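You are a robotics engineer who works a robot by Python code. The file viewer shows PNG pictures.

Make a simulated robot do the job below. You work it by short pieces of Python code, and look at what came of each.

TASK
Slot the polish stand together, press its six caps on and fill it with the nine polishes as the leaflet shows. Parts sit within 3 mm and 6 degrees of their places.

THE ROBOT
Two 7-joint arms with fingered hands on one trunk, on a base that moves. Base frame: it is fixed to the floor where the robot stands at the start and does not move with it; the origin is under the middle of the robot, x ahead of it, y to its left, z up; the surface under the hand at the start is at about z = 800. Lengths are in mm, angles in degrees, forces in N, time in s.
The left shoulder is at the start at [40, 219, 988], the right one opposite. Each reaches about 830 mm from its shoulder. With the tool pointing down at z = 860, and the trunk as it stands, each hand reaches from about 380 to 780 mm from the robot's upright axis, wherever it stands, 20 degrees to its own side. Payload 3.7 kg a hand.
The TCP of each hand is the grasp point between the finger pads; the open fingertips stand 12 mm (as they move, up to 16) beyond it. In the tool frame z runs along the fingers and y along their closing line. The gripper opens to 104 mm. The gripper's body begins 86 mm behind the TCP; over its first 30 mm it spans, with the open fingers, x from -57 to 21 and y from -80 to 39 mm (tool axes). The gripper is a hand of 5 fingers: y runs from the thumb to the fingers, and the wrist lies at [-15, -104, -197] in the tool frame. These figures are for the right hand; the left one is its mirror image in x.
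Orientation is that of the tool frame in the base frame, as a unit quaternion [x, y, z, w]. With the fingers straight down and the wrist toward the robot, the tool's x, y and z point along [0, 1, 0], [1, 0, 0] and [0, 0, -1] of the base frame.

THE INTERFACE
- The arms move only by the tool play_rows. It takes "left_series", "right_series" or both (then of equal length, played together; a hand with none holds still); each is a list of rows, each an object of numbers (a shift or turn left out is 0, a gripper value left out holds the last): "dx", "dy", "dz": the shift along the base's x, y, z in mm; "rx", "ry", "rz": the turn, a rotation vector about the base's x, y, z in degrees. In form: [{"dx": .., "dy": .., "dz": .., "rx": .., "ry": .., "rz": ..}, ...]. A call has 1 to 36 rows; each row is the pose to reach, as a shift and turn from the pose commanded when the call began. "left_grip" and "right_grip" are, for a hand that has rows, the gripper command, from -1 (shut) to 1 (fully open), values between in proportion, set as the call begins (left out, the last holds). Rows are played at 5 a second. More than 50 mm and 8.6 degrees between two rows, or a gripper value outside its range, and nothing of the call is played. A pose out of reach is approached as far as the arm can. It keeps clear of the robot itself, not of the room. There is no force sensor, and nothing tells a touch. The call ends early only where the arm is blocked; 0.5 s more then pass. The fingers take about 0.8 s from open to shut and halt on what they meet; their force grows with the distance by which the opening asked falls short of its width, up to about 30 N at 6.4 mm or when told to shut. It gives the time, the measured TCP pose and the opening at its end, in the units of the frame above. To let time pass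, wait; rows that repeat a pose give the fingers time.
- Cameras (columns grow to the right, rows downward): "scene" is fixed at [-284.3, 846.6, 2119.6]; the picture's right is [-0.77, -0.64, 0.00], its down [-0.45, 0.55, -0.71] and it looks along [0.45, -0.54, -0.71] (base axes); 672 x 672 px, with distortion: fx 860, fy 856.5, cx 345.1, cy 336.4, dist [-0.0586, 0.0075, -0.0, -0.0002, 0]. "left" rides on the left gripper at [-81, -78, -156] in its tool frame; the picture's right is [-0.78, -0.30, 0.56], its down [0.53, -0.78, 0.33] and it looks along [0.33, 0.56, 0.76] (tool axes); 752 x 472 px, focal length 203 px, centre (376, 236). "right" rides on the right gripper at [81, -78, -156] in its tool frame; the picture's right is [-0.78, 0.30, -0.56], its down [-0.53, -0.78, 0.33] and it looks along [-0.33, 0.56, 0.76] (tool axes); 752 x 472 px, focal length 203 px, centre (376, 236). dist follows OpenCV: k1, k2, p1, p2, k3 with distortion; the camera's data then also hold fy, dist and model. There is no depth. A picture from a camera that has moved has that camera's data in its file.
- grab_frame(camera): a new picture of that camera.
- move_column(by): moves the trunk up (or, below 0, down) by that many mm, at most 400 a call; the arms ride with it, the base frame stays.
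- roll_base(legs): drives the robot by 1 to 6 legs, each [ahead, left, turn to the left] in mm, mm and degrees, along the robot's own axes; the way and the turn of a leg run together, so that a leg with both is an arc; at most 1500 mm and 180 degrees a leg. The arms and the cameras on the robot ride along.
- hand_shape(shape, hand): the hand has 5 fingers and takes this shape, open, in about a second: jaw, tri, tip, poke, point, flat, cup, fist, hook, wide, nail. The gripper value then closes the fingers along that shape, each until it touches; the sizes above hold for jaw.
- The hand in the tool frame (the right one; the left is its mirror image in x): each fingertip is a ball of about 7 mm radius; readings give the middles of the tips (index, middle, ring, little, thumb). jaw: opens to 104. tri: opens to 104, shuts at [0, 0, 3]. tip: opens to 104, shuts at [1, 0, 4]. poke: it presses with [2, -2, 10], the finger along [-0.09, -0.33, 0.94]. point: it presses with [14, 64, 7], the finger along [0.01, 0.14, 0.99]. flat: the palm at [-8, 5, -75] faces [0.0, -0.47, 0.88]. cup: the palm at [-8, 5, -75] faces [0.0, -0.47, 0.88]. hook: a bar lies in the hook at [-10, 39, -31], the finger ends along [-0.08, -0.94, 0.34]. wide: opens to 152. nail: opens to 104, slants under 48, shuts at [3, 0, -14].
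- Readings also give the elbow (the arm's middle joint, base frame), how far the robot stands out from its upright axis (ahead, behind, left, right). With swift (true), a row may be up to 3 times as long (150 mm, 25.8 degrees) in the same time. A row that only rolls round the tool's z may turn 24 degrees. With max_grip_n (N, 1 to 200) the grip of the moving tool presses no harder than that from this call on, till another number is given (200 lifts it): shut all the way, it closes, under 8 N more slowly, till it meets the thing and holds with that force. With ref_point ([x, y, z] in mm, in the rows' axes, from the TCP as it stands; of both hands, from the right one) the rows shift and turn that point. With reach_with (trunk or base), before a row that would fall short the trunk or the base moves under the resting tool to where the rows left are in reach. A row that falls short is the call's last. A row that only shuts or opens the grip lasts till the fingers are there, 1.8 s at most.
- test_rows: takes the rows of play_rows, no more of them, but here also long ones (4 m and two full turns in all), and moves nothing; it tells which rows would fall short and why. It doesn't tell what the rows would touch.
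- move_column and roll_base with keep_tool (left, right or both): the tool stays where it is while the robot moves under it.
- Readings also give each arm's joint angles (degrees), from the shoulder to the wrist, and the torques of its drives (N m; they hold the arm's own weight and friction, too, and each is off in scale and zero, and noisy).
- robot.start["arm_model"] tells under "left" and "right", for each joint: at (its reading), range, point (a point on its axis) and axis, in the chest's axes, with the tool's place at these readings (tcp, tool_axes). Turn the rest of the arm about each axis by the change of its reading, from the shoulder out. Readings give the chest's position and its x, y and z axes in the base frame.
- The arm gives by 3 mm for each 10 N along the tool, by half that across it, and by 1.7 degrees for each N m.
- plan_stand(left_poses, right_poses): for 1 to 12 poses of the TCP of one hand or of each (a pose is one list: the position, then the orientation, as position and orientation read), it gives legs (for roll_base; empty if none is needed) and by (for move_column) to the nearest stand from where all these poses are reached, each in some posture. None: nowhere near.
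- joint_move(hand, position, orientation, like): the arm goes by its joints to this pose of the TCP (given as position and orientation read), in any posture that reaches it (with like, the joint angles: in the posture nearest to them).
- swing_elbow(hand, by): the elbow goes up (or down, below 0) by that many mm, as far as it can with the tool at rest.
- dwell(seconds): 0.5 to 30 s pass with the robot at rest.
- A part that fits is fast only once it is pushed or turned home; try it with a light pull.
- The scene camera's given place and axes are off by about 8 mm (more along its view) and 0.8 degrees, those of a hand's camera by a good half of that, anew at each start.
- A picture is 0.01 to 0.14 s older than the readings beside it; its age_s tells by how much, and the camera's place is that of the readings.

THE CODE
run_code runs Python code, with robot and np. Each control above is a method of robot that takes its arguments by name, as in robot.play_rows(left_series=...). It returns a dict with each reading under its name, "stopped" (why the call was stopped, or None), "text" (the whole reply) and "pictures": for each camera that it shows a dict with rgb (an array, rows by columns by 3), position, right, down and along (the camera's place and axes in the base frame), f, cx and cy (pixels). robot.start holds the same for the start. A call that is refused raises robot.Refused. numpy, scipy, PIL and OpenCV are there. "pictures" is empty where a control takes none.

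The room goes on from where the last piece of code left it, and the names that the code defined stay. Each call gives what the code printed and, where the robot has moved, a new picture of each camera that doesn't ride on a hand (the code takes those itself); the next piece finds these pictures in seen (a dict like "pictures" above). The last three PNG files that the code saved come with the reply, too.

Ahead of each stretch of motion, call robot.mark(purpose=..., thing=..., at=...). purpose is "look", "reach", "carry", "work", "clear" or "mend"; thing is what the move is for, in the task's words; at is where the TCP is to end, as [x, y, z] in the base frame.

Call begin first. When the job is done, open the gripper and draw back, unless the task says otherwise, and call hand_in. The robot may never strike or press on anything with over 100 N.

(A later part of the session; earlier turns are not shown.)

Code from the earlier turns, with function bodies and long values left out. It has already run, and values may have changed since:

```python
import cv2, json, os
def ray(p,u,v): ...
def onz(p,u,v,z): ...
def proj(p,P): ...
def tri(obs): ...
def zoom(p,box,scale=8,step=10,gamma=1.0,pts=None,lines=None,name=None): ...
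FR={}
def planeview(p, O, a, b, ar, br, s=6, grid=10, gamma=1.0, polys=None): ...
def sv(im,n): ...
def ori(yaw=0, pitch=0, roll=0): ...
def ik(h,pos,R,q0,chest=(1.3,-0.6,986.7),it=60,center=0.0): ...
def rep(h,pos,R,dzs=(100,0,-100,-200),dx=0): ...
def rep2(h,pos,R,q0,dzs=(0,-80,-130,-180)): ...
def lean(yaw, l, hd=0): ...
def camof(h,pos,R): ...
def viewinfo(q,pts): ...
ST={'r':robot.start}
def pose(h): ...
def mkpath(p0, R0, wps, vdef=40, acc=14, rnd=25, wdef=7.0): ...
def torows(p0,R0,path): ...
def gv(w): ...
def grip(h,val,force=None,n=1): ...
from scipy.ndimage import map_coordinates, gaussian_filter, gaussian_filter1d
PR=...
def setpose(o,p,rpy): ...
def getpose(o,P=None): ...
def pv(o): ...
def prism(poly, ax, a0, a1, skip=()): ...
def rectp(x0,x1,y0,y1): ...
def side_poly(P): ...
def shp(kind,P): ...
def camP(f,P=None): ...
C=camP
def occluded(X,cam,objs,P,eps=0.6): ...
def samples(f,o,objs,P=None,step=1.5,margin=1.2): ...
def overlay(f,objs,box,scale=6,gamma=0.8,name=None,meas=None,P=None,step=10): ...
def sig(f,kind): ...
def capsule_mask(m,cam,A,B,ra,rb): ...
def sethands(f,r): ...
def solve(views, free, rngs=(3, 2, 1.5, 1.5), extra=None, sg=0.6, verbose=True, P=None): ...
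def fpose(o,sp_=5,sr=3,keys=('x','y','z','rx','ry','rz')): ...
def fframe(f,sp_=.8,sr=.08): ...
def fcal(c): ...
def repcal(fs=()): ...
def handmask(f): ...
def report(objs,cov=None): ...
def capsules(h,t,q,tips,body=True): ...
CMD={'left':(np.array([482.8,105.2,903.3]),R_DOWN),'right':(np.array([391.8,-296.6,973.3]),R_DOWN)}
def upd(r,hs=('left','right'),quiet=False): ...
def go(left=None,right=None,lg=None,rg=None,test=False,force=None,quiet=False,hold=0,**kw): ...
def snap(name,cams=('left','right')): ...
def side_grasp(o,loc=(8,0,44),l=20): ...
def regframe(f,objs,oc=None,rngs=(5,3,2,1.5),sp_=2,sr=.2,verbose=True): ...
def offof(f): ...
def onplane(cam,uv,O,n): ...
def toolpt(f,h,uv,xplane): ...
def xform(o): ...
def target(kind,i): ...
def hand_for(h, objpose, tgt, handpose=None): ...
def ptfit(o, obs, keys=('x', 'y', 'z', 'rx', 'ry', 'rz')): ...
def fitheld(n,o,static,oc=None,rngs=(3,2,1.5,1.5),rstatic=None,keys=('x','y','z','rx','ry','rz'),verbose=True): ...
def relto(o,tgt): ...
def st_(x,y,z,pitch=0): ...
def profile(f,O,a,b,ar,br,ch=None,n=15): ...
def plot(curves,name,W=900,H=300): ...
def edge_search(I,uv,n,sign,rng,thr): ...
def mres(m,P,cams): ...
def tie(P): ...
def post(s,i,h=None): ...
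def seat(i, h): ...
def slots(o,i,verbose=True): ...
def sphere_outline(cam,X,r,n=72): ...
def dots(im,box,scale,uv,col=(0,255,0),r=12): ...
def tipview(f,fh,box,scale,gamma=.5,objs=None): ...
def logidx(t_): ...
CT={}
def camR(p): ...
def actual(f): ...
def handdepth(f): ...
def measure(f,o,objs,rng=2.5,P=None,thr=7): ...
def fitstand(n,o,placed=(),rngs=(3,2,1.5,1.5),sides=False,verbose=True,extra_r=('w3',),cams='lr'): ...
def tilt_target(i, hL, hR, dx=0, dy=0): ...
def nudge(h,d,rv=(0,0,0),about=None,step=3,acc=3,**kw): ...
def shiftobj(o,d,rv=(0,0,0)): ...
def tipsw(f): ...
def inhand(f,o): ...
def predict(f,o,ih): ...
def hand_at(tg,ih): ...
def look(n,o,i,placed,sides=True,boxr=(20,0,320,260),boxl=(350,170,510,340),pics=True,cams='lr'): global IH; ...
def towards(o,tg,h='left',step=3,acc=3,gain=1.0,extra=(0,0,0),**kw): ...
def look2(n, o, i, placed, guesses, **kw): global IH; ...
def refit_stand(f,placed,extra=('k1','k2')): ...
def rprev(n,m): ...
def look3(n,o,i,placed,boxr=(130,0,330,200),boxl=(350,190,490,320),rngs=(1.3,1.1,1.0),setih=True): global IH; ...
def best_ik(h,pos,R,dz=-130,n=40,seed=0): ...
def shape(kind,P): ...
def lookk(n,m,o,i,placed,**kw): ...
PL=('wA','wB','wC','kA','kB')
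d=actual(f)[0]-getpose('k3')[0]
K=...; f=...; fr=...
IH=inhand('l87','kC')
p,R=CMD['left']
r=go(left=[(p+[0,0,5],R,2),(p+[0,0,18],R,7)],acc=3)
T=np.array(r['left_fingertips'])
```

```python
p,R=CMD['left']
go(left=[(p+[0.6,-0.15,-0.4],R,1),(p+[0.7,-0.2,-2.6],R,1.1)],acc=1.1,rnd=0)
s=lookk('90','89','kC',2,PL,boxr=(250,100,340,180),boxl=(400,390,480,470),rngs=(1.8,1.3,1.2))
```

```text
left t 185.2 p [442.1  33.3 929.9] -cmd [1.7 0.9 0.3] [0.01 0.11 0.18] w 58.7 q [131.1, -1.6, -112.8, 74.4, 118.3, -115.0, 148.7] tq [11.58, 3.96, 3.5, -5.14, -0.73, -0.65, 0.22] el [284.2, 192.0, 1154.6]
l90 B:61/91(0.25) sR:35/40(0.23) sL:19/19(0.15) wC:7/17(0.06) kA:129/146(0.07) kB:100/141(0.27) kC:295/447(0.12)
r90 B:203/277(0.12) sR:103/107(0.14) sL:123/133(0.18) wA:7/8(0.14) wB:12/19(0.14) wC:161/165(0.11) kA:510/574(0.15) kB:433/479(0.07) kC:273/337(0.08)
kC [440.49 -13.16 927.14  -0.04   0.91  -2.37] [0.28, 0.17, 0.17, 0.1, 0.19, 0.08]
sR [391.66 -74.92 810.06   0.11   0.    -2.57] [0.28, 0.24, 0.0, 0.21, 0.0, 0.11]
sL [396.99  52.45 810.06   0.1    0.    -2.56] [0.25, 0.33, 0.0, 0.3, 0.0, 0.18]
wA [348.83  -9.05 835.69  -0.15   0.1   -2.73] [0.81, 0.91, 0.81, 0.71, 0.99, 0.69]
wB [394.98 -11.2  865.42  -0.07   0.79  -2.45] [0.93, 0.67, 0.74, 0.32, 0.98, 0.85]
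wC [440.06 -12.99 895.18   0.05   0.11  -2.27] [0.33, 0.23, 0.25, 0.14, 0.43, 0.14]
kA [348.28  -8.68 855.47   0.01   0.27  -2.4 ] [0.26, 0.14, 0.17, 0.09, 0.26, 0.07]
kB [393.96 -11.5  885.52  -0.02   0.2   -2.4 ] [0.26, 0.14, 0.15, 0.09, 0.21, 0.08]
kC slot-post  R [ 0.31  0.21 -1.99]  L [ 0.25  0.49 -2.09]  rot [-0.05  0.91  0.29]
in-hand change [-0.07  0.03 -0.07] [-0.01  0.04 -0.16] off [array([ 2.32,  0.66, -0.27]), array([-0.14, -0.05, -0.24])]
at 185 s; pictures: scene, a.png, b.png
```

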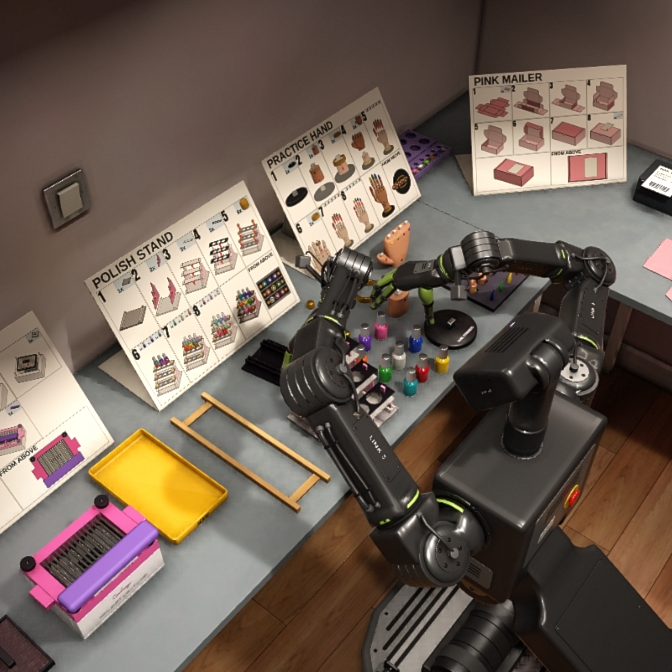

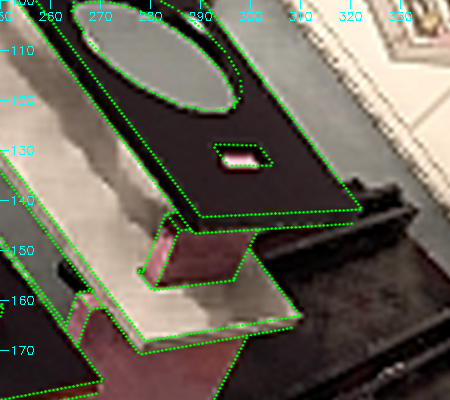

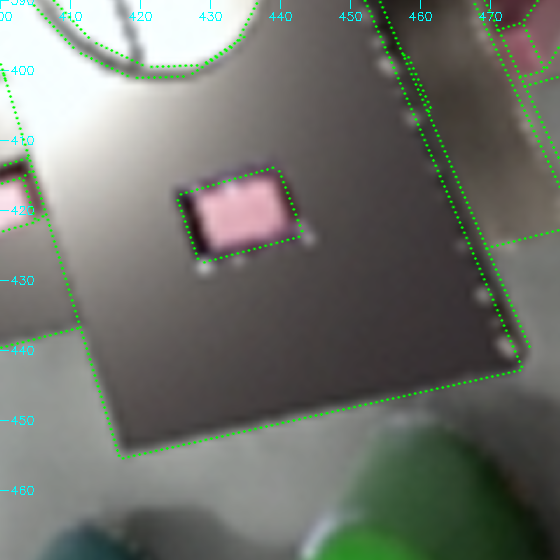

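```python
nudge('left',[-0.25,-0.35,-11.8],step=4,acc=3)
s=lookk('91','90','kC',2,PL,boxr=(150,0,340,190),boxl=(400,390,480,470),rngs=(1.8,1.3,1.2))
sv(FR['l91']['rgb'],'b.png'); sv(FR['r91']['rgb'],'c.png')
```

```text
left t 186.3 p [441.5  32.  917.4] -cmd [ 1.3 -0.1 -0.4] [0.01 0.11 0.18] w 58.7 q [130.1, -1.7, -113.1, 75.5, 117.9, -113.8, 149.9] tq [11.47, 3.81, 3.79, -4.72, -0.61, -0.61, 0.27] el [288.3, 192.6, 1143.7]
l91 B:65/96(0.28) sR:63/78(0.23) sL:28/32(0.26) wC:7/7(0.09) kA:118/144(0.17) kB:116/169(0.17) kC:261/457(0.15)
r91 B:211/276(0.14) sR:102/108(0.18) sL:119/127(0.16) wA:7/7(0.12) wB:13/18(0.15) wC:131/153(0.13) kA:503/571(0.15) kB:429/479(0.07) kC:225/314(0.09)
kC [440.75 -14.06 915.98  -0.08   0.88  -2.62] [0.28, 0.16, 0.14, 0.1, 0.21, 0.09]
sR [391.56 -74.86 810.06   0.29   0.    -2.51] [0.29, 0.19, 0.0, 0.15, 0.0, 0.11]
sL [397.18  52.32 810.06   0.07   0.    -2.64] [0.26, 0.34, 0.0, 0.3, 0.0, 0.19]
wA [348.71  -8.96 835.75   0.02   0.15  -2.87] [0.82, 0.91, 0.82, 0.72, 0.99, 0.69]
wB [394.87 -11.18 865.37   0.07   0.79  -2.58] [0.88, 0.67, 0.71, 0.32, 0.97, 0.77]
wC [439.95 -13.3  895.25   0.09   0.1   -2.37] [0.32, 0.2, 0.22, 0.16, 0.5, 0.17]
kA [348.34  -8.82 855.52   0.06   0.18  -2.51] [0.27, 0.14, 0.16, 0.09, 0.26, 0.08]
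kB [393.99 -11.76 885.62   0.01   0.26  -2.57] [0.27, 0.13, 0.13, 0.09, 0.21, 0.08]
kC slot-post  R [  0.44  -0.48 -13.11]  L [  0.63  -0.28 -13.29]  rot [-0.08  0.88  0.04]
in-hand change [ 0.33 -0.04  0.07] [-0.    0.03  0.37] off [array([3.06, 0.14, 0.42]), array([-0.18, -0.1 , -0.11])]
at 186 s; pictures: scene, a.png, b.png, c.png
```

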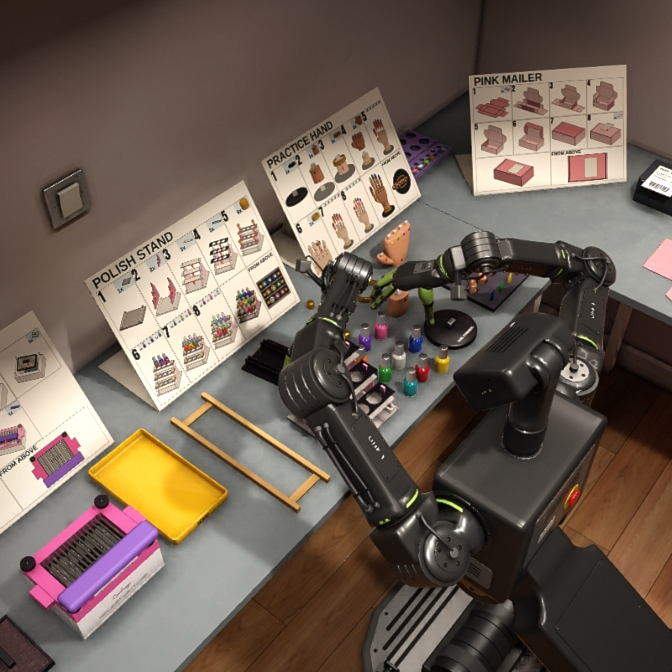

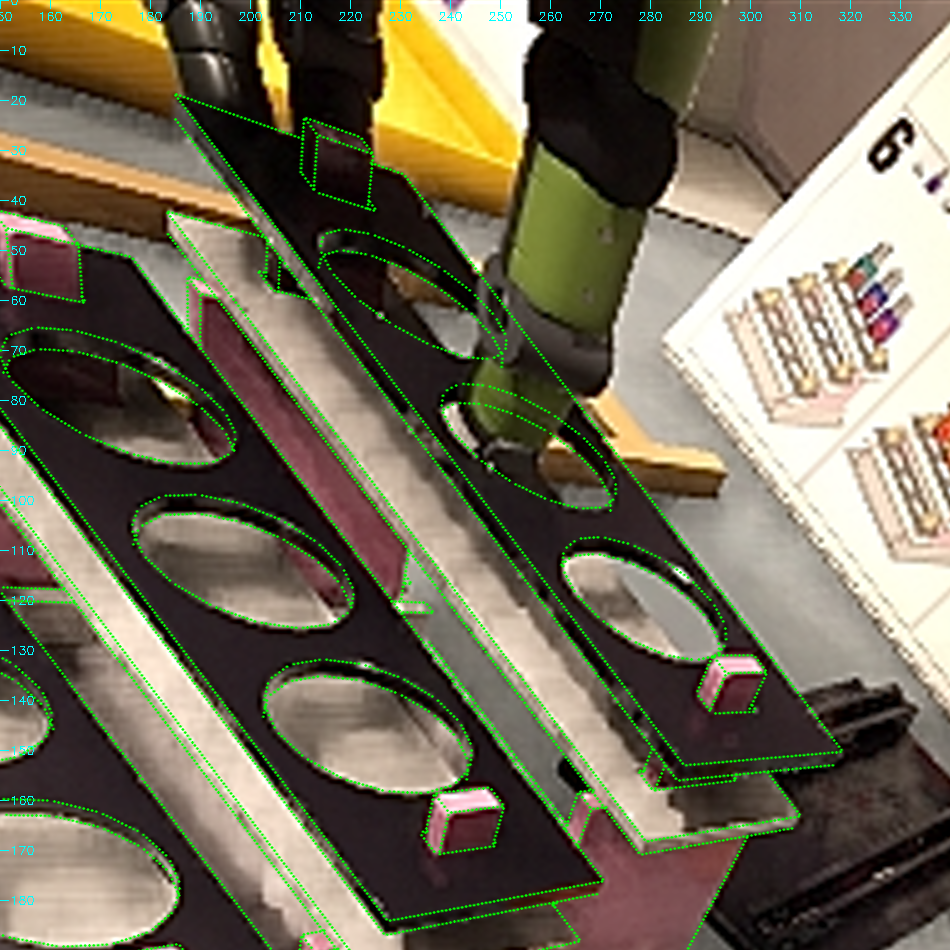

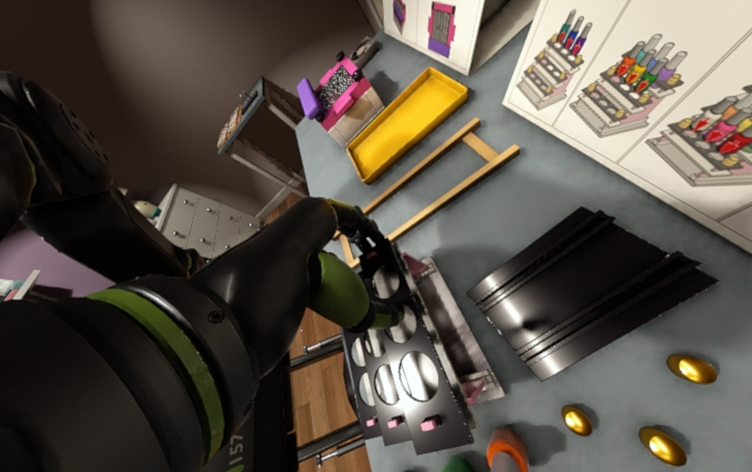

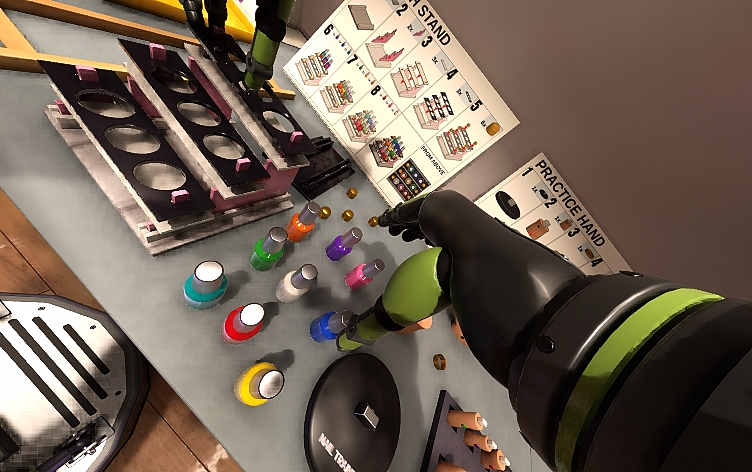

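```python
def aimview(f,X,half=20,s=10,gamma=0.8,grid=5):
    # view of the plane through X facing the camera, with the picture's up as near to +z as can be
    c=C(f); d=np.array(X)-c['position']; d/=np.linalg.norm(d); a=np.cross(d,[0,0,1.]); a/=np.linalg.norm(a); b=np.cross(a,d)
    im=planeview(c,X,a,b,(-half,half),(-half,half),s=s,gamma=gamma,grid=grid)
    cv2.putText(im,'%s el%.0f d%.0f'%(f,np.degrees(np.arcsin(-d[2])),np.linalg.norm(np.array(X)-c['position'])),(5,im.shape[0]-6),0,0.45,(255,255,255),1)
    return im
X6=np.array([508.5,-124,808.5])
row1=np.hstack([aimview(f,X6,15,10) for f in('l47','l66','l91','r91')])
row2=np.hstack([aimview(f,X6,15,10) for f in('l38','l54','l60','l83')])
sv(np.vstack([row1,row2]),'a.png')
zoom(FR['r91'],(420,80,520,180),9,name='b.png')
print([k for k in FR])
```

```text
['l0', 'r0', 's0', 'l1', 'r1', 's1', 'l2', 'r2', 'l3a', 'r3a', 'l3', 'r3', 'l4', 'r4', 'l5', 'r5', 'l6', 'r6', 'l7', 'r7', 'l8', 'r8', 'l9', 'r9', 'l10', 'r10', 'l11', 'r11', 'l12', 'r12', 'l13', 'r13', 'l14', 'r14', 'l15', 'r15', 'l16', 'r16', 'l17', 'r17', 'l18', 'r18', 'l19', 'r19', 'l20', 'l21', 'r21', 's21', 'l22', 'l23', 'l24', 'l25', 'l26', 'l27', 'l28', 'l29', 'l30', 'l31', 'l32', 'r32', 'l33', 'r33', 'l34', 'r34', 'l35', 'r35', 'l36', 'r36', 'l37', 'r37', 'l38', 'r38', 'l39', 'r39', 'l40', 'r40', 'l41', 'r41', 'l42', 'r42', 'l43', 'r43', 'l44', 'l45', 'r45', 'l46', 'r46', 'l47', 'r47', 'l48', 'r48', 'l49', 'r49', 'l50', 'r50', 'l51', 'r51', 'l52', 'r52', 'l53', 'r53', 'l54', 'r54', 'l55', 'r55', 'l56', 'r56', 'l57', 'r57', 'l58', 'r58', 'l59', 'r59', 'l60', 'r60', 'l61', 'r61', 'l62', 'r62', 'l63', 'r63', 'l64', 'r64', 'l65', 'r65', 'l66', 'r66', 'l67', 'r67', 'l68', 'r68', 'l69', 'r69', 'l70', 'r70', 'l71', 'r71', 'l72', 'r72', 'l73', 'r73', 'l74', 'r74',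 'l75', 'r75', 'l76', 'r76', 'l77', 'r77', 'l78', 'r78', 'l79', 'r79', 'l80', 'r80', 'l81', 'r81', 'l82', 'r82', 'l83', 'r83', 'l84', 'r84', 'l85', 'r85', 'l86', 'l87', 'r87', 'l88', 'r88', 'l89', 'r89', 'l90', 'r90', 'l91', 'r91']
at 186 s; pictures: a.png, b.png
```

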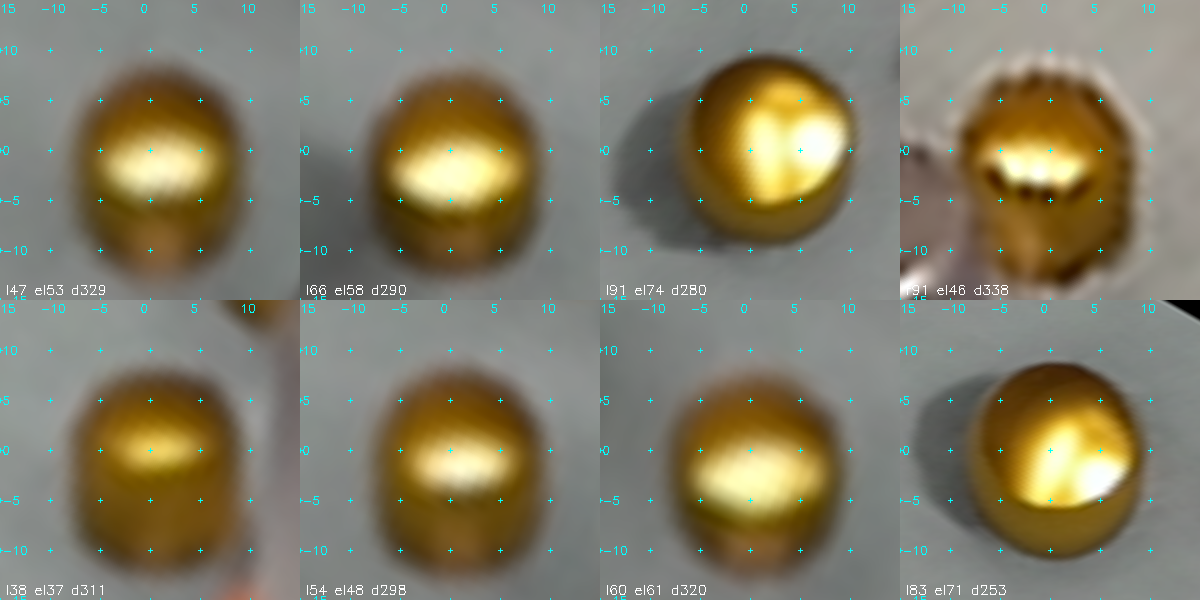

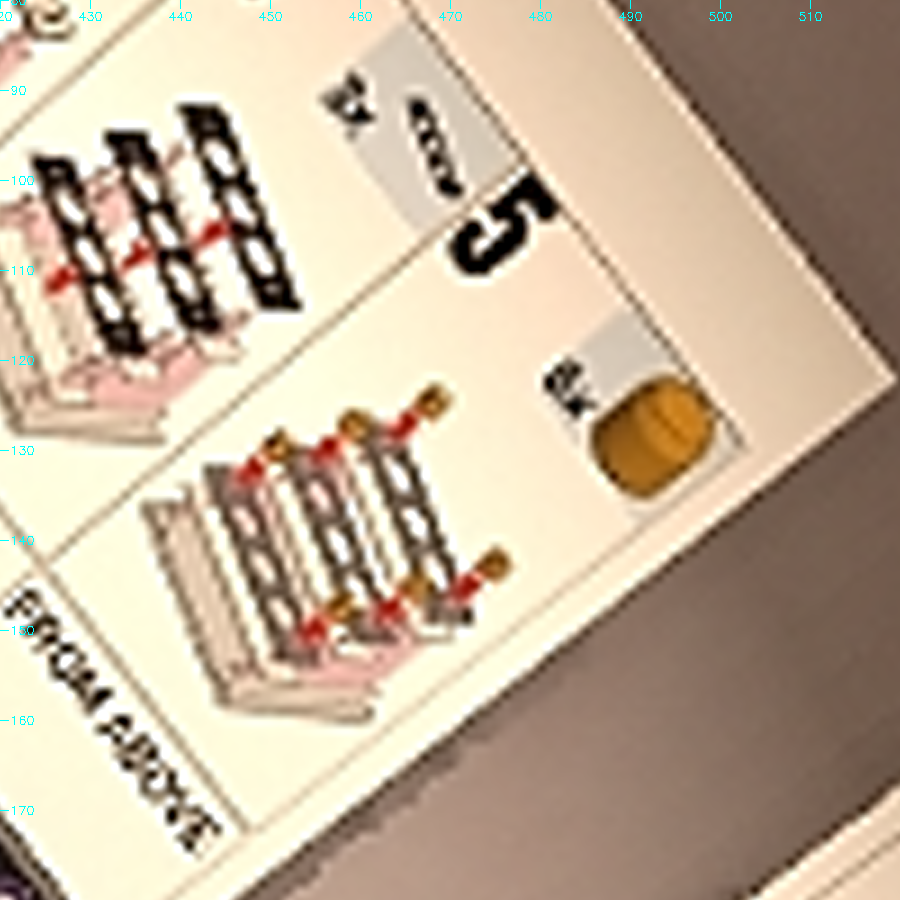

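```python
qr=ST['r']['right_joint angles']; print(qr)
seed=np.array([138,23,-128,95,-111,106,-141.])
def scan(h,pts,dzs,seed,dy=0):
    for dz in dzs:
        out=[]
        for p,R in pts:
            q1,err,mg,el=ik(h,p,R,seed,(1.3,-0.6+dy,986.7+dz),center=0.3,it=120); out.append('%3.0f'%mg if err<1 else 'x%2.0f'%err)
        print('dy',dy,'dz',dz,' '.join(out))
Rm=ori(-92.5)
pts=[((346,-73,867),Rm),((346,-73,900),Rm),((392,-75,897),Rm),((392,-75,925),Rm),((351,54,867),Rm),((351,54,900),Rm),((397,52,897),Rm),((397,52,925),Rm),((443,50,945),ori(0)),((510,-122,813),Rm),((650,-210,813),Rm)]
print('caps'); 
for dy in(0,60,120): scan('right',pts,(-40,20,80),seed,dy)
pb=[((350,29,893),Rm),((350,29,925),Rm),((347,-47,893),Rm),((396,27,923),Rm),((396,27,955),Rm),((442,25,953),Rm),((442,25,985),Rm),((330,-186,860),Rm),((314,-234,860),Rm),((476,-183,860),Rm)]
print('bottles')
for dy in(0,60,120): scan('right',pb,(-40,20,80),seed,dy)
```

```text
[92.3, 72.1, -58.7, 129.3, -94.6, 76.5, -144.5]
caps
dy 0 dz -40  14  12  11   9   7   5   3   1  32  12 x 1
dy 0 dz 20  18  16  15  13   7   7   6   6  33  14  13
dy 0 dz 80  21  20  18  16   6   6   6   6  32  16   6
dy 60 dz -40  14  11  11   9  12  10   8   6  32  12  12
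dy 60 dz 20  18  16  15  13  16  14  12  10  33  15  16
dy 60 dz 80  20  19  18  16  16  16  15  14  29  16  20
dy 120 dz -40  12  10  10   8  14  11  11   8  31  12  15
dy 120 dz 20  16  14  13  12  18  16  15  13  27  15  19
dy 120 dz 80  18  17  16  15  20  19  17  16  23  17  23
bottles
dy 0 dz -40   8   5  12   3   0   0 x 3  13  10  11
dy 0 dz 20  11  10  16   8   6   3   0  17  11  14
dy 0 dz 80  10  10  19  10  10   7   5  18  11  16
dy 60 dz -40  11   8  12   7   4   3   0   9   5  10
dy 60 dz 20  16  14  17  12  10   8   5  13   8  13
dy 60 dz 80  18  17  20  15  14  11  10  13   8  15
dy 120 dz -40  12   9  11   9   6   5   3   4   0   9
dy 120 dz 20  17  15  15  13  11  10   8   8   2  12
dy 120 dz 80  20  18  18  17  15  13  12  10   5  14
at 186 s; pictures: none, as the robot has not moved
```

```python
from scipy.optimize import least_squares
def revpts(prof,n=48):
    th=np.arange(n)*2*np.pi/n
    return np.array([[r*np.cos(t),r*np.sin(t),z] for r,z in prof for t in th])
def capprof(R,hc,hd):
    return [(R,0),(R,hc)]+[(R*np.cos(a),hc+hd*np.sin(a)) for a in np.radians([15,30,45,60,75,89])]
def hull(cam,X):
    uv=proj(cam,X); i=cv2.convexHull(uv.astype(np.float32),returnPoints=False)[:,0]; P=uv[i]
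    if np.sum(P[:,0]*np.roll(P[:,1],-1)-P[:,1]*np.roll(P[:,0],-1))<0: P=P[::-1]; i=i[::-1]
    return P,i
def hullsamp(P,step=1.0):
    Q=np.roll(P,-1,0); L=np.linalg.norm(Q-P,axis=1); c=np.r_[0,np.cumsum(L)]; s=np.arange(0,c[-1],step); k=np.clip(np.searchsorted(c,s,'right')-1,0,len(P)-1)
    t=(s-c[k])/np.maximum(L[k],1e-9); d=(Q-P)[k]/np.maximum(L[k],1e-9)[:,None]
    return P[k]+(Q-P)[k]*t[:,None],np.stack([d[:,1],-d[:,0]],1),k,t
def hulldist(P,m):
    Q=np.roll(P,-1,0); d=Q-P; L=np.linalg.norm(d,axis=1); ok=L>1e-6; n=np.stack([d[ok,1],-d[ok,0]],1)/L[ok,None]
    return ((m[:,None,:]-P[ok][None])*n[None]).sum(2).max(1)
def csig(f,kind):
    p=FR[f]; key='cs_'+kind
    if key not in p:
        a=p['rgb'].astype(float); p[key]={'gold':a[...,0]-a[...,2],'sat':a.max(2)-a.min(2),'lum':a.mean(2)}[kind]
    return p[key]
def revmeas(f,X,rng,kind='gold',sign=-1,thr=8,mask=True,keepfn=None):
    cam=C(f)
    if ((X-cam['position'])@cam['along']).min()<20: return None
    P,i=hull(cam,X); H,W=cam['rgb'].shape[:2]
    if P.min()<2 or P[:,0].max()>W-3 or P[:,1].max()>H-3: return None
    uv,n,k,t=hullsamp(P); X3=X[i[k]]*(1-t[:,None])+X[np.roll(i,-1)[k]]*t[:,None]
    ok,d,g=edge_search(csig(f,kind),uv,n,sign,rng,thr)
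    if mask: ok&=handdepth(f)[uv[:,1].round().astype(int),uv[:,0].round().astype(int)]>1e8
    if keepfn: ok&=keepfn(X3,uv,n)
    return (uv+d[:,None]*n)[ok],len(ok)
CAP=dict(R=8.3,hc=11.,hd=4.,bl=0.,br=0.); ZT=801.5
CP={'c1':[594.5,-114],'c2':[648.5,-212],'c3':[593.5,-183],'c4':[546.5,-147],'c5':[527.5,-186],'c6':[508.5,-124]}
fs=['l33','l38','l47','l54','l59','l66','l71','l76','l80','l83','l88','l91','r39','r66','r84','r91']
ims=[]
for f in('l59','l66','r91','l83'):
    c=C(f); uv=np.array([proj(c,np.r_[v,808]) for v in CP.values()]); x0,y0=np.clip(uv.mean(0)-[70,60],0,[612,352]); box=(int(x0),int(y0),int(x0)+140,int(y0)+120)
    im=zoom(FR[f],box,4)
    for v in CP.values(): dots(im,box,4,hullsamp(hull(c,revpts(capprof(8.3,11,4))+np.r_[v,ZT])[0])[0],(0,255,0))
    ims.append(im)
sv(np.vstack([np.hstack(ims[:2]),np.hstack(ims[2:])]),'a.png')
```

```text
at 186 s; pictures: a.png
```

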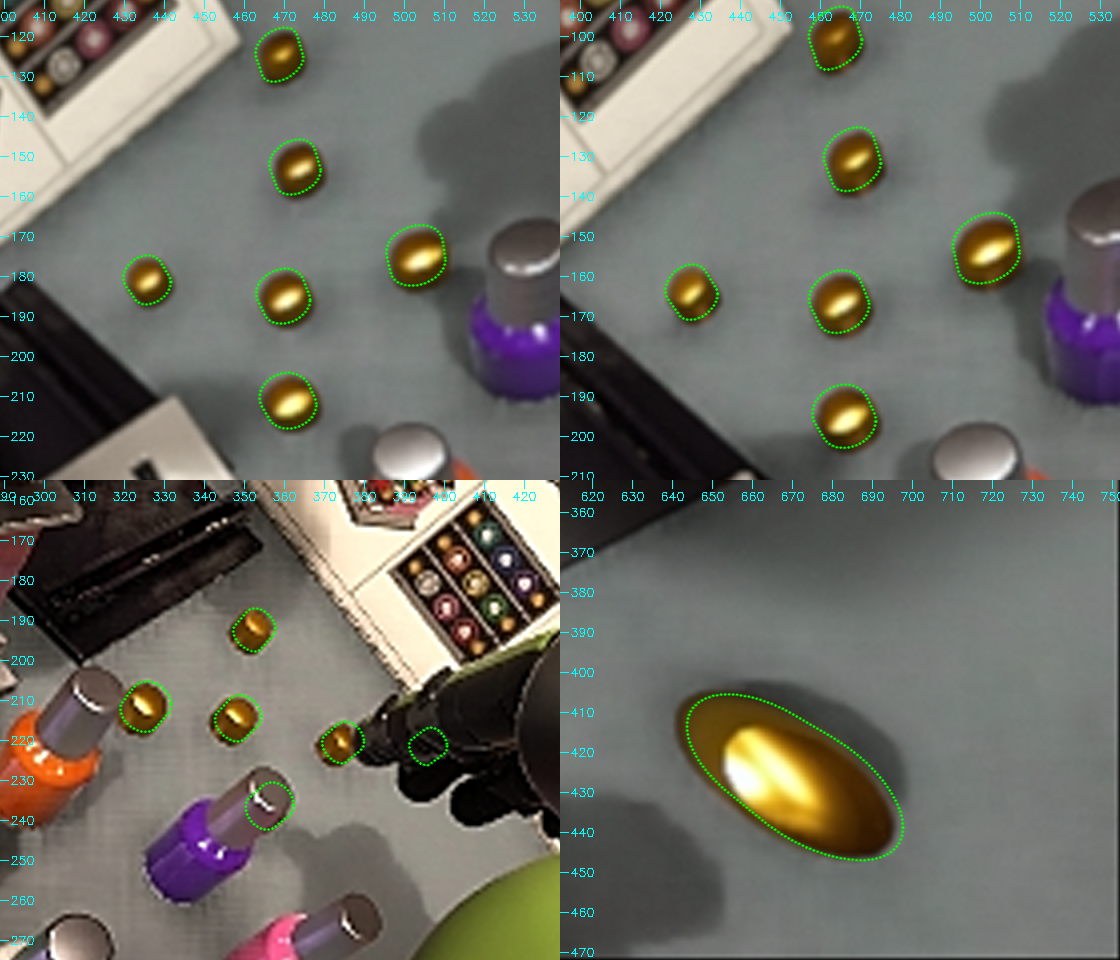

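```python
def cedge(rgb,uv,n,rng,thr,inside,outside=None):
    off=np.arange(-rng-2.5,rng+2.51,.25); tn=np.stack([-n[:,1],n[:,0]],1); pr=np.zeros((len(uv),len(off),3))
    for a in(-.5,0,.5):
        q=uv[:,None]+off[None,:,None]*n[:,None]+a*tn[:,None]
        for c in range(3): pr[...,c]+=map_coordinates(rgb[...,c],[q[...,1],q[...,0]],order=1,mode='nearest')/3
    g=np.linalg.norm(gaussian_filter1d(pr,2.0,axis=1,order=1,mode='nearest')*4,axis=2)
    ins=inside(np.roll(pr,5,1)); out=~inside(np.roll(pr,-7,1)) if outside is None else outside(np.roll(pr,-7,1))
    pk=np.zeros_like(g,bool); pk[:,1:-1]=(g[:,1:-1]>=g[:,2:])&(g[:,1:-1]>g[:,:-2]); pk&=(np.abs(off)<=rng)&ins&out
    sc=np.where(pk,g*np.exp(-.5*(off/rng)**2),-1); j=np.clip(sc.argmax(1),1,len(off)-2); ii=np.arange(len(j))
    ok=(sc[ii,j]>0)&(g[ii,j]>thr); den=g[ii,j-1]-2*g[ii,j]+g[ii,j+1]
    return ok,off[j]+.125*(g[ii,j-1]-g[ii,j+1])/np.where(np.abs(den)<1e-9,-1,den),g[ii,j]
isgold=lambda c:(c[...,0]-c[...,2]>0.3*c[...,0]+4)&(c[...,1]>c[...,2])&(c[...,0]>c[...,1]*1.05)&(c[...,1]>0.45*c[...,0])
def revmeas(f,X,rng,inside=isgold,outside=None,thr=12,mask=False,keepfn=None):
    cam=C(f)
    if ((X-cam['position'])@cam['along']).min()<20: return None
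    P,i=hull(cam,X); H,W=cam['rgb'].shape[:2]
    if P.min()<-20 or P[:,0].max()>W+20 or P[:,1].max()>H+20: return None
    uv,n,k,t=hullsamp(P); X3=X[i[k]]*(1-t[:,None])+X[np.roll(i,-1)[k]]*t[:,None]
    if 'rgbf' not in FR[f]: FR[f]['rgbf']=FR[f]['rgb'].astype(np.float32)
    ok,d,g=cedge(FR[f]['rgbf'],uv,n,rng,thr,inside,outside)
    ok&=(uv.min(1)>3)&(uv[:,0]<W-4)&(uv[:,1]<H-4)
    if mask:
        ui=np.clip(uv.round().astype(int),0,[W-1,H-1]); ok&=handdepth(f)[ui[:,1],ui[:,0]]>1e8
    if keepfn: ok&=keepfn(X3,uv,n)
    return (uv+d[:,None]*n)[ok],len(ok)
names=list(CP); x=np.r_[[8.3,11,4,801.5,0,0],np.ravel([CP[k] for k in names])]
for rng in(3,2,1.3):
    B0=revpts(capprof(*x[:3])); obs=[]
    for f in fs:
        for j,k in enumerate(names):
            m=revmeas(f,B0+np.r_[x[6+2*j:8+2*j],x[3]],rng)
            if m is not None and len(m[0])>0.6*m[1]: obs.append((f,j,m[0],C(f)))
    def res(x):
        B0=revpts(capprof(*x[:3])); return np.concatenate([(hulldist(hull(c,B0+np.r_[x[6+2*j:8+2*j],x[3]])[0],m)-x[4+(f[0]=='r')])/np.sqrt(len(m)/40) for f,j,m,c in obs]+[[(x[3]-801.5)/.3,x[4]/.3,x[5]/.3]])
    s=least_squares(res,x,loss='soft_l1',f_scale=.3,diff_step=None,x_scale=1.0); x=s.x
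    print(len(obs),x[:6].round(2),np.median(np.abs(s.fun)).round(2))
for j,k in enumerate(names): CP[k]=x[6+2*j:8+2*j].copy(); print(k,CP[k].round(1),sum(o[1]==j for o in obs))
CAP=dict(R=x[0],hc=x[1],hd=x[2],bl=x[4],br=x[5]); ZT=x[3]
ims=[]
for f in('l38','l66','l91','r91','l83'):
    c=C(f); v=CP['c6']; uv=proj(c,np.r_[v,808]); hh=14 if f not in('l91','l83') else 28; box=(uv[0]-hh,uv[1]-hh,uv[0]+hh,uv[1]+hh); sc=140/hh
    im=zoom(FR[f],box,sc,step=0); dots(im,box,sc,hullsamp(hull(c,revpts(capprof(*x[:3]))+np.r_[v,ZT])[0])[0],(0,255,0)); ims.append(im[:278,:278])
sv(np.hstack(ims),'a.png')
```

```text
59 [  8.81  10.22   6.64 800.27  -0.24  -0.02] 0.17
60 [  8.73  10.24   6.46 800.38  -0.19   0.01] 0.16
60 [  8.75  10.24   6.46 800.4   -0.19   0.  ] 0.16
c1 [ 593.  -114.2] 12
c2 [ 646.2 -211.7] 6
c3 [ 590.7 -182.9] 10
c4 [ 544.4 -147. ] 12
c5 [ 525.3 -185.4] 6
c6 [ 507.2 -124.1] 14
at 186 s; pictures: a.png
```

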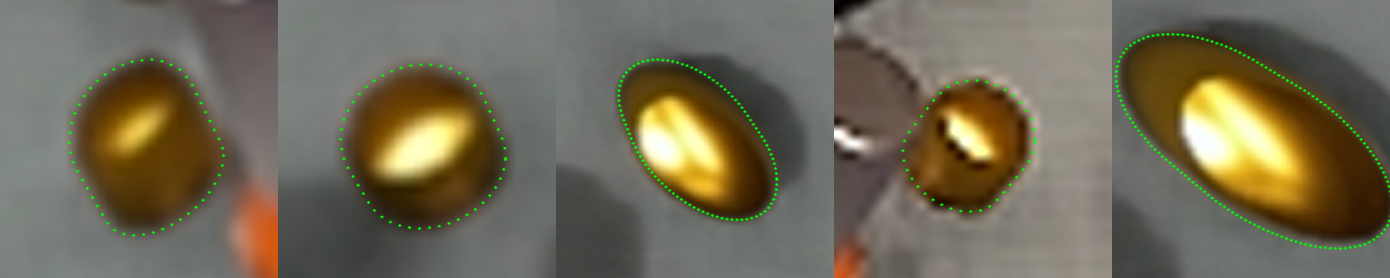

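```python
print(CT)
# leaflet plane from corners
zoom(FR['r91'],(270,0,540,230),4,name='a.png'); zoom(FR['l59'],(250,0,560,240),3.5,name='b.png')
zoom(FR['r62'],(150,0,340,130),6,gamma=.45,name='c.png')
```

```text
{'left': (array([  0.66905821,  34.88578278, 188.87785364]), Rotation.from_matrix(array([[-0.77620687, -0.29609214,  0.55662585],
                            [ 0.53470023, -0.77694524,  0.33234284],
                            [ 0.3340637 ,  0.55559476,  0.76139077]]))), 'right': (array([ -1.1221738 ,  35.29230769, 189.28812003]), Rotation.from_matrix(array([[-0.77565766,  0.29677965, -0.55702516],
                            [-0.53552575, -0.77652707,  0.33199078],
                            [-0.33401701,  0.55581251,  0.76125232]])))}
at 186 s; pictures: a.png, b.png, c.png
```

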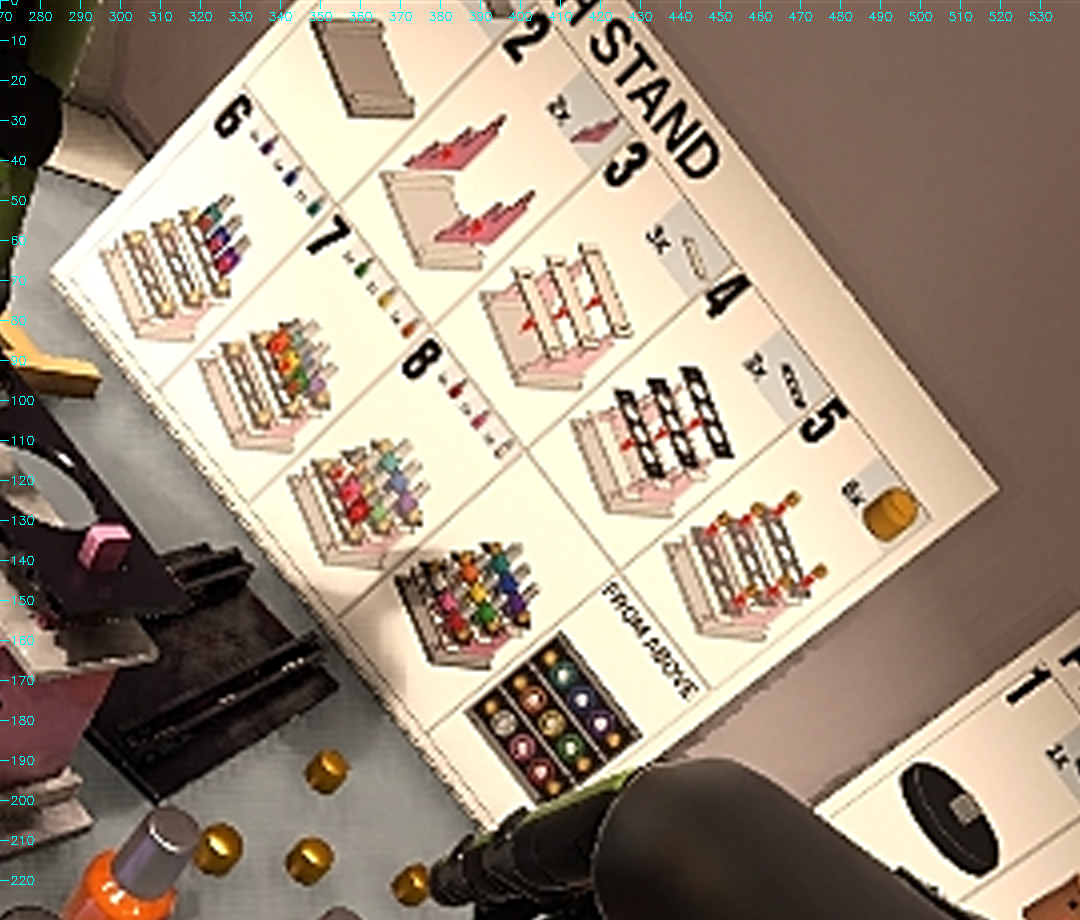

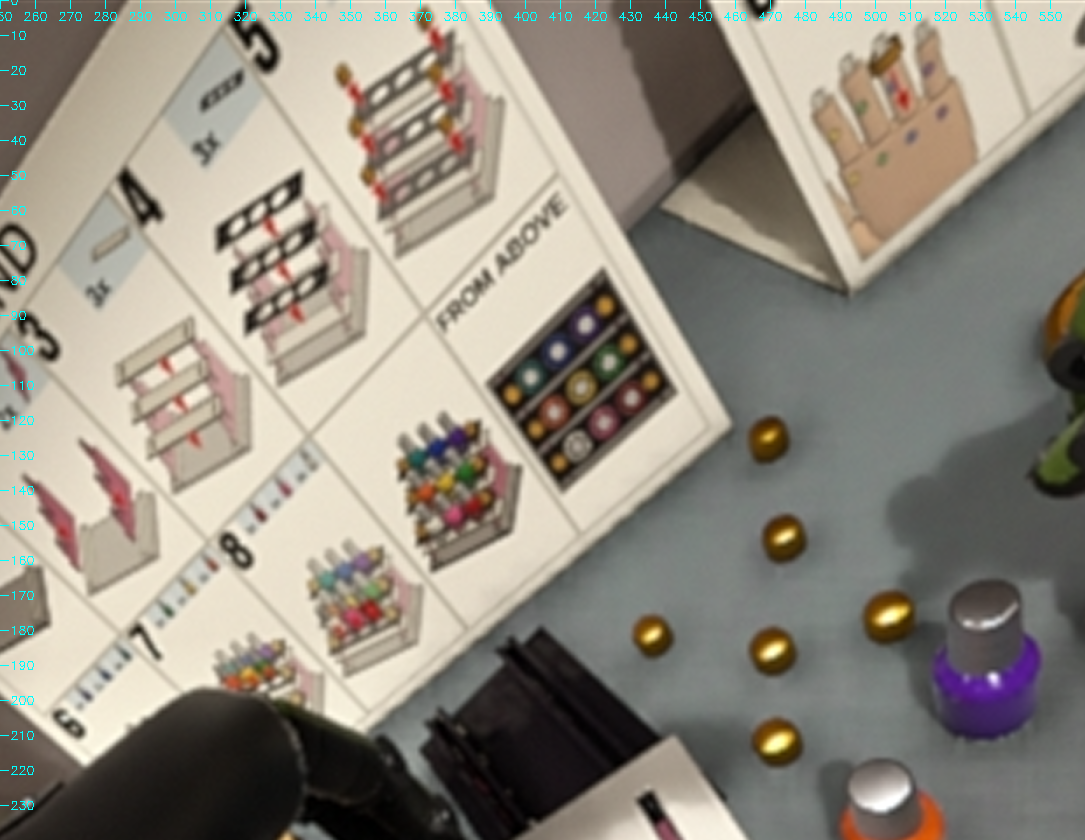

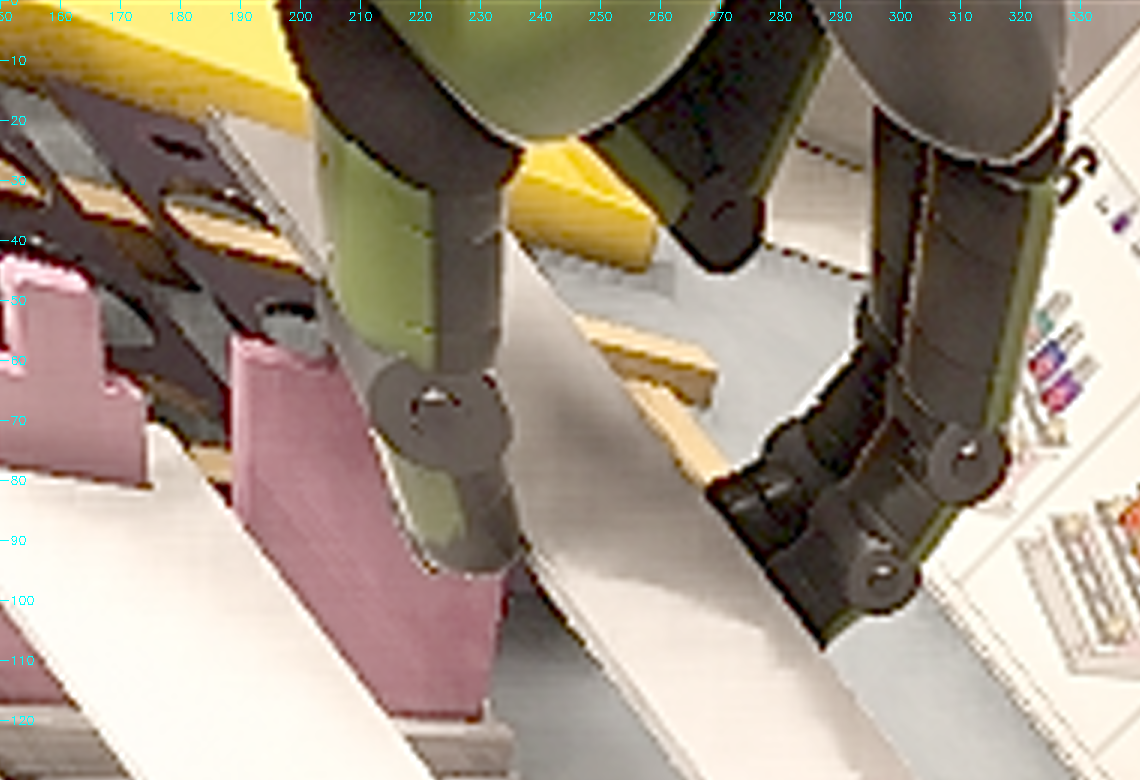

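```python
print('leaf BR',onz(C('l59'),459,121.5,800.5).round(1),'BL',onz(C('r91'),282.5,68,800.5).round(1),'other leaflet',onz(C('l59'),493,84,800.5).round(1))
print(tri([(C('l59'),409,49.5),(C('r91'),447,172.5)]))
print(tri([(C('l59'),371,89.5),(C('r91'),424.5,143)]))
p,R=actual('l62'); c=C('r62')
def ontool(u,v,x):
    o=R.inv().apply(c['position']-p); d=R.inv().apply(ray(c,u,v)); return (o+d*(x-o[0])/d[0]).round(1)
print('ringPIP',ontool(270.5,36,20),ontool(270.5,36,27),'idxPIP',ontool(311,76,-17),'idxDIP',ontool(297,96,-16),'thumbIP',ontool(222.5,68,-9),'midDIP',ontool(282,75,1))
BOT={'orange':[445,-130.6],'green':[388.5,-141],'purple':[475,-185],'pink':[470.5,-235],'white':[388.5,-188],'blue':[389,-249],'teal':[327,-142.6],'red':[330.5,-188],'yellow':[312.5,-235.6]}
ims=[aimview(f,np.r_[BOT[k],833],45,4,grid=10) for f,k in(('r91','purple'),('l54','orange'),('l66','orange'),('r91','pink'),('l59','purple'),('r91','orange'))]
sv(np.vstack([np.hstack(ims[:3]),np.hstack(ims[3:])]),'a.png')
```

```text
leaf BR [ 678.2 -210.   800.5] BL [688.2 216.6 800.5] other leaflet [ 695.1 -288.   800.5]
(array([ 742.88614145, -199.41605203,  923.85021403]), [array([0.1, 0.8]), array([ 0.5, -0.1])])
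(array([ 747.42943855, -120.36315856,  923.20373427]), [array([0.1, 0.4]), array([ 0.3, -0.1])])
ringPIP [ 20.   17.  -37.4] [ 27.   22.5 -33.9] idxPIP [-17.   39.  -34.6] idxDIP [-16.  33. -10.] thumbIP [ -9.  -37.1 -18.4] midDIP [  1.   23.5 -17.2]
at 186 s; pictures: a.png
```

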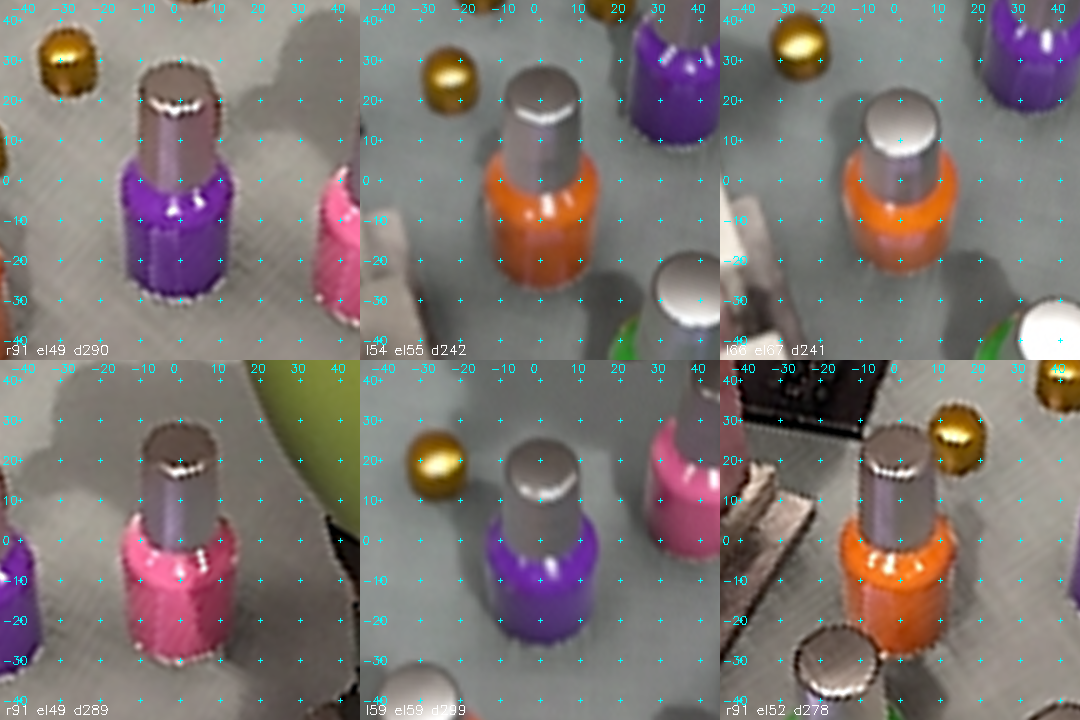

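```python
def handsph(h,w=20.):
    s=w/2+7.3; sx=1 if h=='right' else -1
    ch=[[(8.5,s,3.5,7.2),(9,s+9,-9,8.5),(10,s*.75+21,-33,9),(13,30,-72,12)],
        [(-8.5,s,3.5,7.2),(-8,s+13,-6,8.5),(-7,s*.75+29,-29,9),(-6,30,-75,12)],
        [(-26,28,-72,12),(-27,22,-34,9),(-26,-3,-44,8.5),(-25,-6,-60,8)],
        [(-46,22,-76,12),(-43,18,-43,9),(-39,-3,-51,8.5),(-36,-7,-66,8)],
        [(0,-s,3,7.5),(0,-s-10,-18,10),(0,-s*.5-30,-46,15),(0,-38,-75,24)],
        [(-18,0,-100,39),(-18,-42,-115,39),(-15,-104,-197,45)],
        [(81,-78,-162,24),(30,-90,-180,20)]]
    out=[]
    for c in ch:
        c=np.array(c,float)
        for a,b in zip(c[:-1],c[1:]):
            n=max(2,int(np.linalg.norm(a[:3]-b[:3])/6)); out+=list(a+(b-a)*np.linspace(0,1,n)[:,None])
    out=np.array(out); out[:,0]*=sx; return out
def dbox(X,b): 
    q=np.maximum(b[0::2]-X,X-b[1::2]); return np.linalg.norm(np.maximum(q,0),axis=1)+np.minimum(q.max(1),0)
def dcyl(X,c,r,z0,z1):
    q=np.stack([np.hypot(X[:,0]-c[0],X[:,1]-c[1])-r,np.maximum(z0-X[:,2],X[:,2]-z1)],1); return np.linalg.norm(np.maximum(q,0),axis=1)+np.minimum(q.max(1),0)
BZ={k:800.5 for k in BOT}; CZ={k:800.5 for k in CP}
setpose('H',[568,-36,806],[0,0,6])
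ALLP=['B','sR','sL','wA','wB','wC','kA','kB','kC']
def clear(h,p,R,w=20.,skip=(),extra=None,top=3):
    S=handsph(h,w)
    if extra is not None: S=np.vstack([S,extra])
    X=R.apply(S[:,:3])+p; r=S[:,3]; D={}
    for o in ALLP+['H']:
        t,Ro=getpose(o); Y=Ro.inv().apply(X-t); D[o]=np.min([dbox(Y,b) for b in shp(o[0],PR)[1]],0)-r
    for k,v in BOT.items(): D[k]=np.minimum(dcyl(X,v,14.2,BZ[k],BZ[k]+36),dcyl(X,v,9.5,BZ[k],BZ[k]+65))-r
    for k,v in CP.items(): D[k]=dcyl(X,v,8.7,CZ[k],CZ[k]+16)-r
    d=((678.5+(X[:,1]+210)*.0235-X[:,0])*.885+(X[:,2]-800.5)*.466); D['leaf']=np.hypot(np.maximum(d,0),np.maximum(-210-X[:,1],0))+np.minimum(d,0)*(X[:,1]>-210)-r
    res=sorted((round(float(v.min()),1),k,S[v.argmin(),:3].round(0).astype(int).tolist()) for k,v in D.items() if k not in skip)
    return res[:top]
for k,v in CP.items():
    print(k,[(y,clear('right',np.r_[v,813],ori(y),30,skip=(k,),top=1)[0][:2]) for y in(-92.5,-75,-60,-45,-20,0)])
for i,o in enumerate(('kA','kB','kC')):
    for s_ in('sL','sR'):
        P=post(s_,i,PR['hs']+PR['wt'])+[0,0,12.5]
        print(i,s_,P.round(1),[(y,clear('right',P,ori(y),24,skip=(o,s_,'wA' if i==0 else 'wB' if i==1 else 'wC'),top=1)[0][:2]) for y in(-92.5,-80,-65)])
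```

```text
c1 [(-92.5, (2.0, 'H')), (-75, (2.0, 'H')), (-60, (3.6, 'H')), (-45, (6.4, 'H')), (-20, (13.8, 'H')), (0, (17.6, 'H'))]
c2 [(-92.5, (12.8, 'leaf')), (-75, (21.8, 'leaf')), (-60, (16.0, 'leaf')), (-45, (10.3, 'leaf')), (-20, (2.0, 'leaf')), (0, (2.3, 'leaf'))]
c3 [(-92.5, (21.3, 'c1')), (-75, (22.0, 'c2')), (-60, (16.1, 'c2')), (-45, (13.2, 'c4')), (-20, (9.1, 'c2')), (0, (11.9, 'c2'))]
c4 [(-92.5, (-5.6, 'c5')), (-75, (3.7, 'c5')), (-60, (6.7, 'c6')), (-45, (1.6, 'c6')), (-20, (1.2, 'c6')), (0, (7.9, 'c6'))]
c5 [(-92.5, (-7.4, 'purple')), (-75, (-3.9, 'purple')), (-60, (4.9, 'purple')), (-45, (7.9, 'purple')), (-20, (-8.7, 'purple')), (0, (-15.4, 'purple'))]
c6 [(-92.5, (-4.7, 'kC')), (-75, (-14.1, 'kC')), (-60, (-20.3, 'kC')), (-45, (-18.5, 'kC')), (-20, (-6.0, 'c4')), (0, (-4.1, 'orange'))]
0 sL [351.4  54.4 867.8] [(-92.5, (7.6, 'kB')), (-80, (1.2, 'kB')), (-65, (-5.5, 'kB'))]
0 sR [345.7 -73.1 867.8] [(-92.5, (11.5, 'wB')), (-80, (7.1, 'wB')), (-65, (0.5, 'kB'))]
1 sL [397.2  52.2 897.7] [(-92.5, (8.6, 'kC')), (-80, (2.2, 'kC')), (-65, (-4.5, 'kC'))]
1 sR [391.5 -75.3 897.7] [(-92.5, (11.1, 'wC')), (-80, (6.6, 'wC')), (-65, (0.7, 'kC'))]
2 sL [443.   50.1 927.7] [(-92.5, (35.3, 'kB')), (-80, (37.3, 'kB')), (-65, (35.4, 'kB'))]
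2 sR [437.4 -77.4 927.7] [(-92.5, (35.7, 'kB')), (-80, (37.5, 'kB')), (-65, (35.3, 'kB'))]
at 186 s; pictures: none, as the robot has not moved
```

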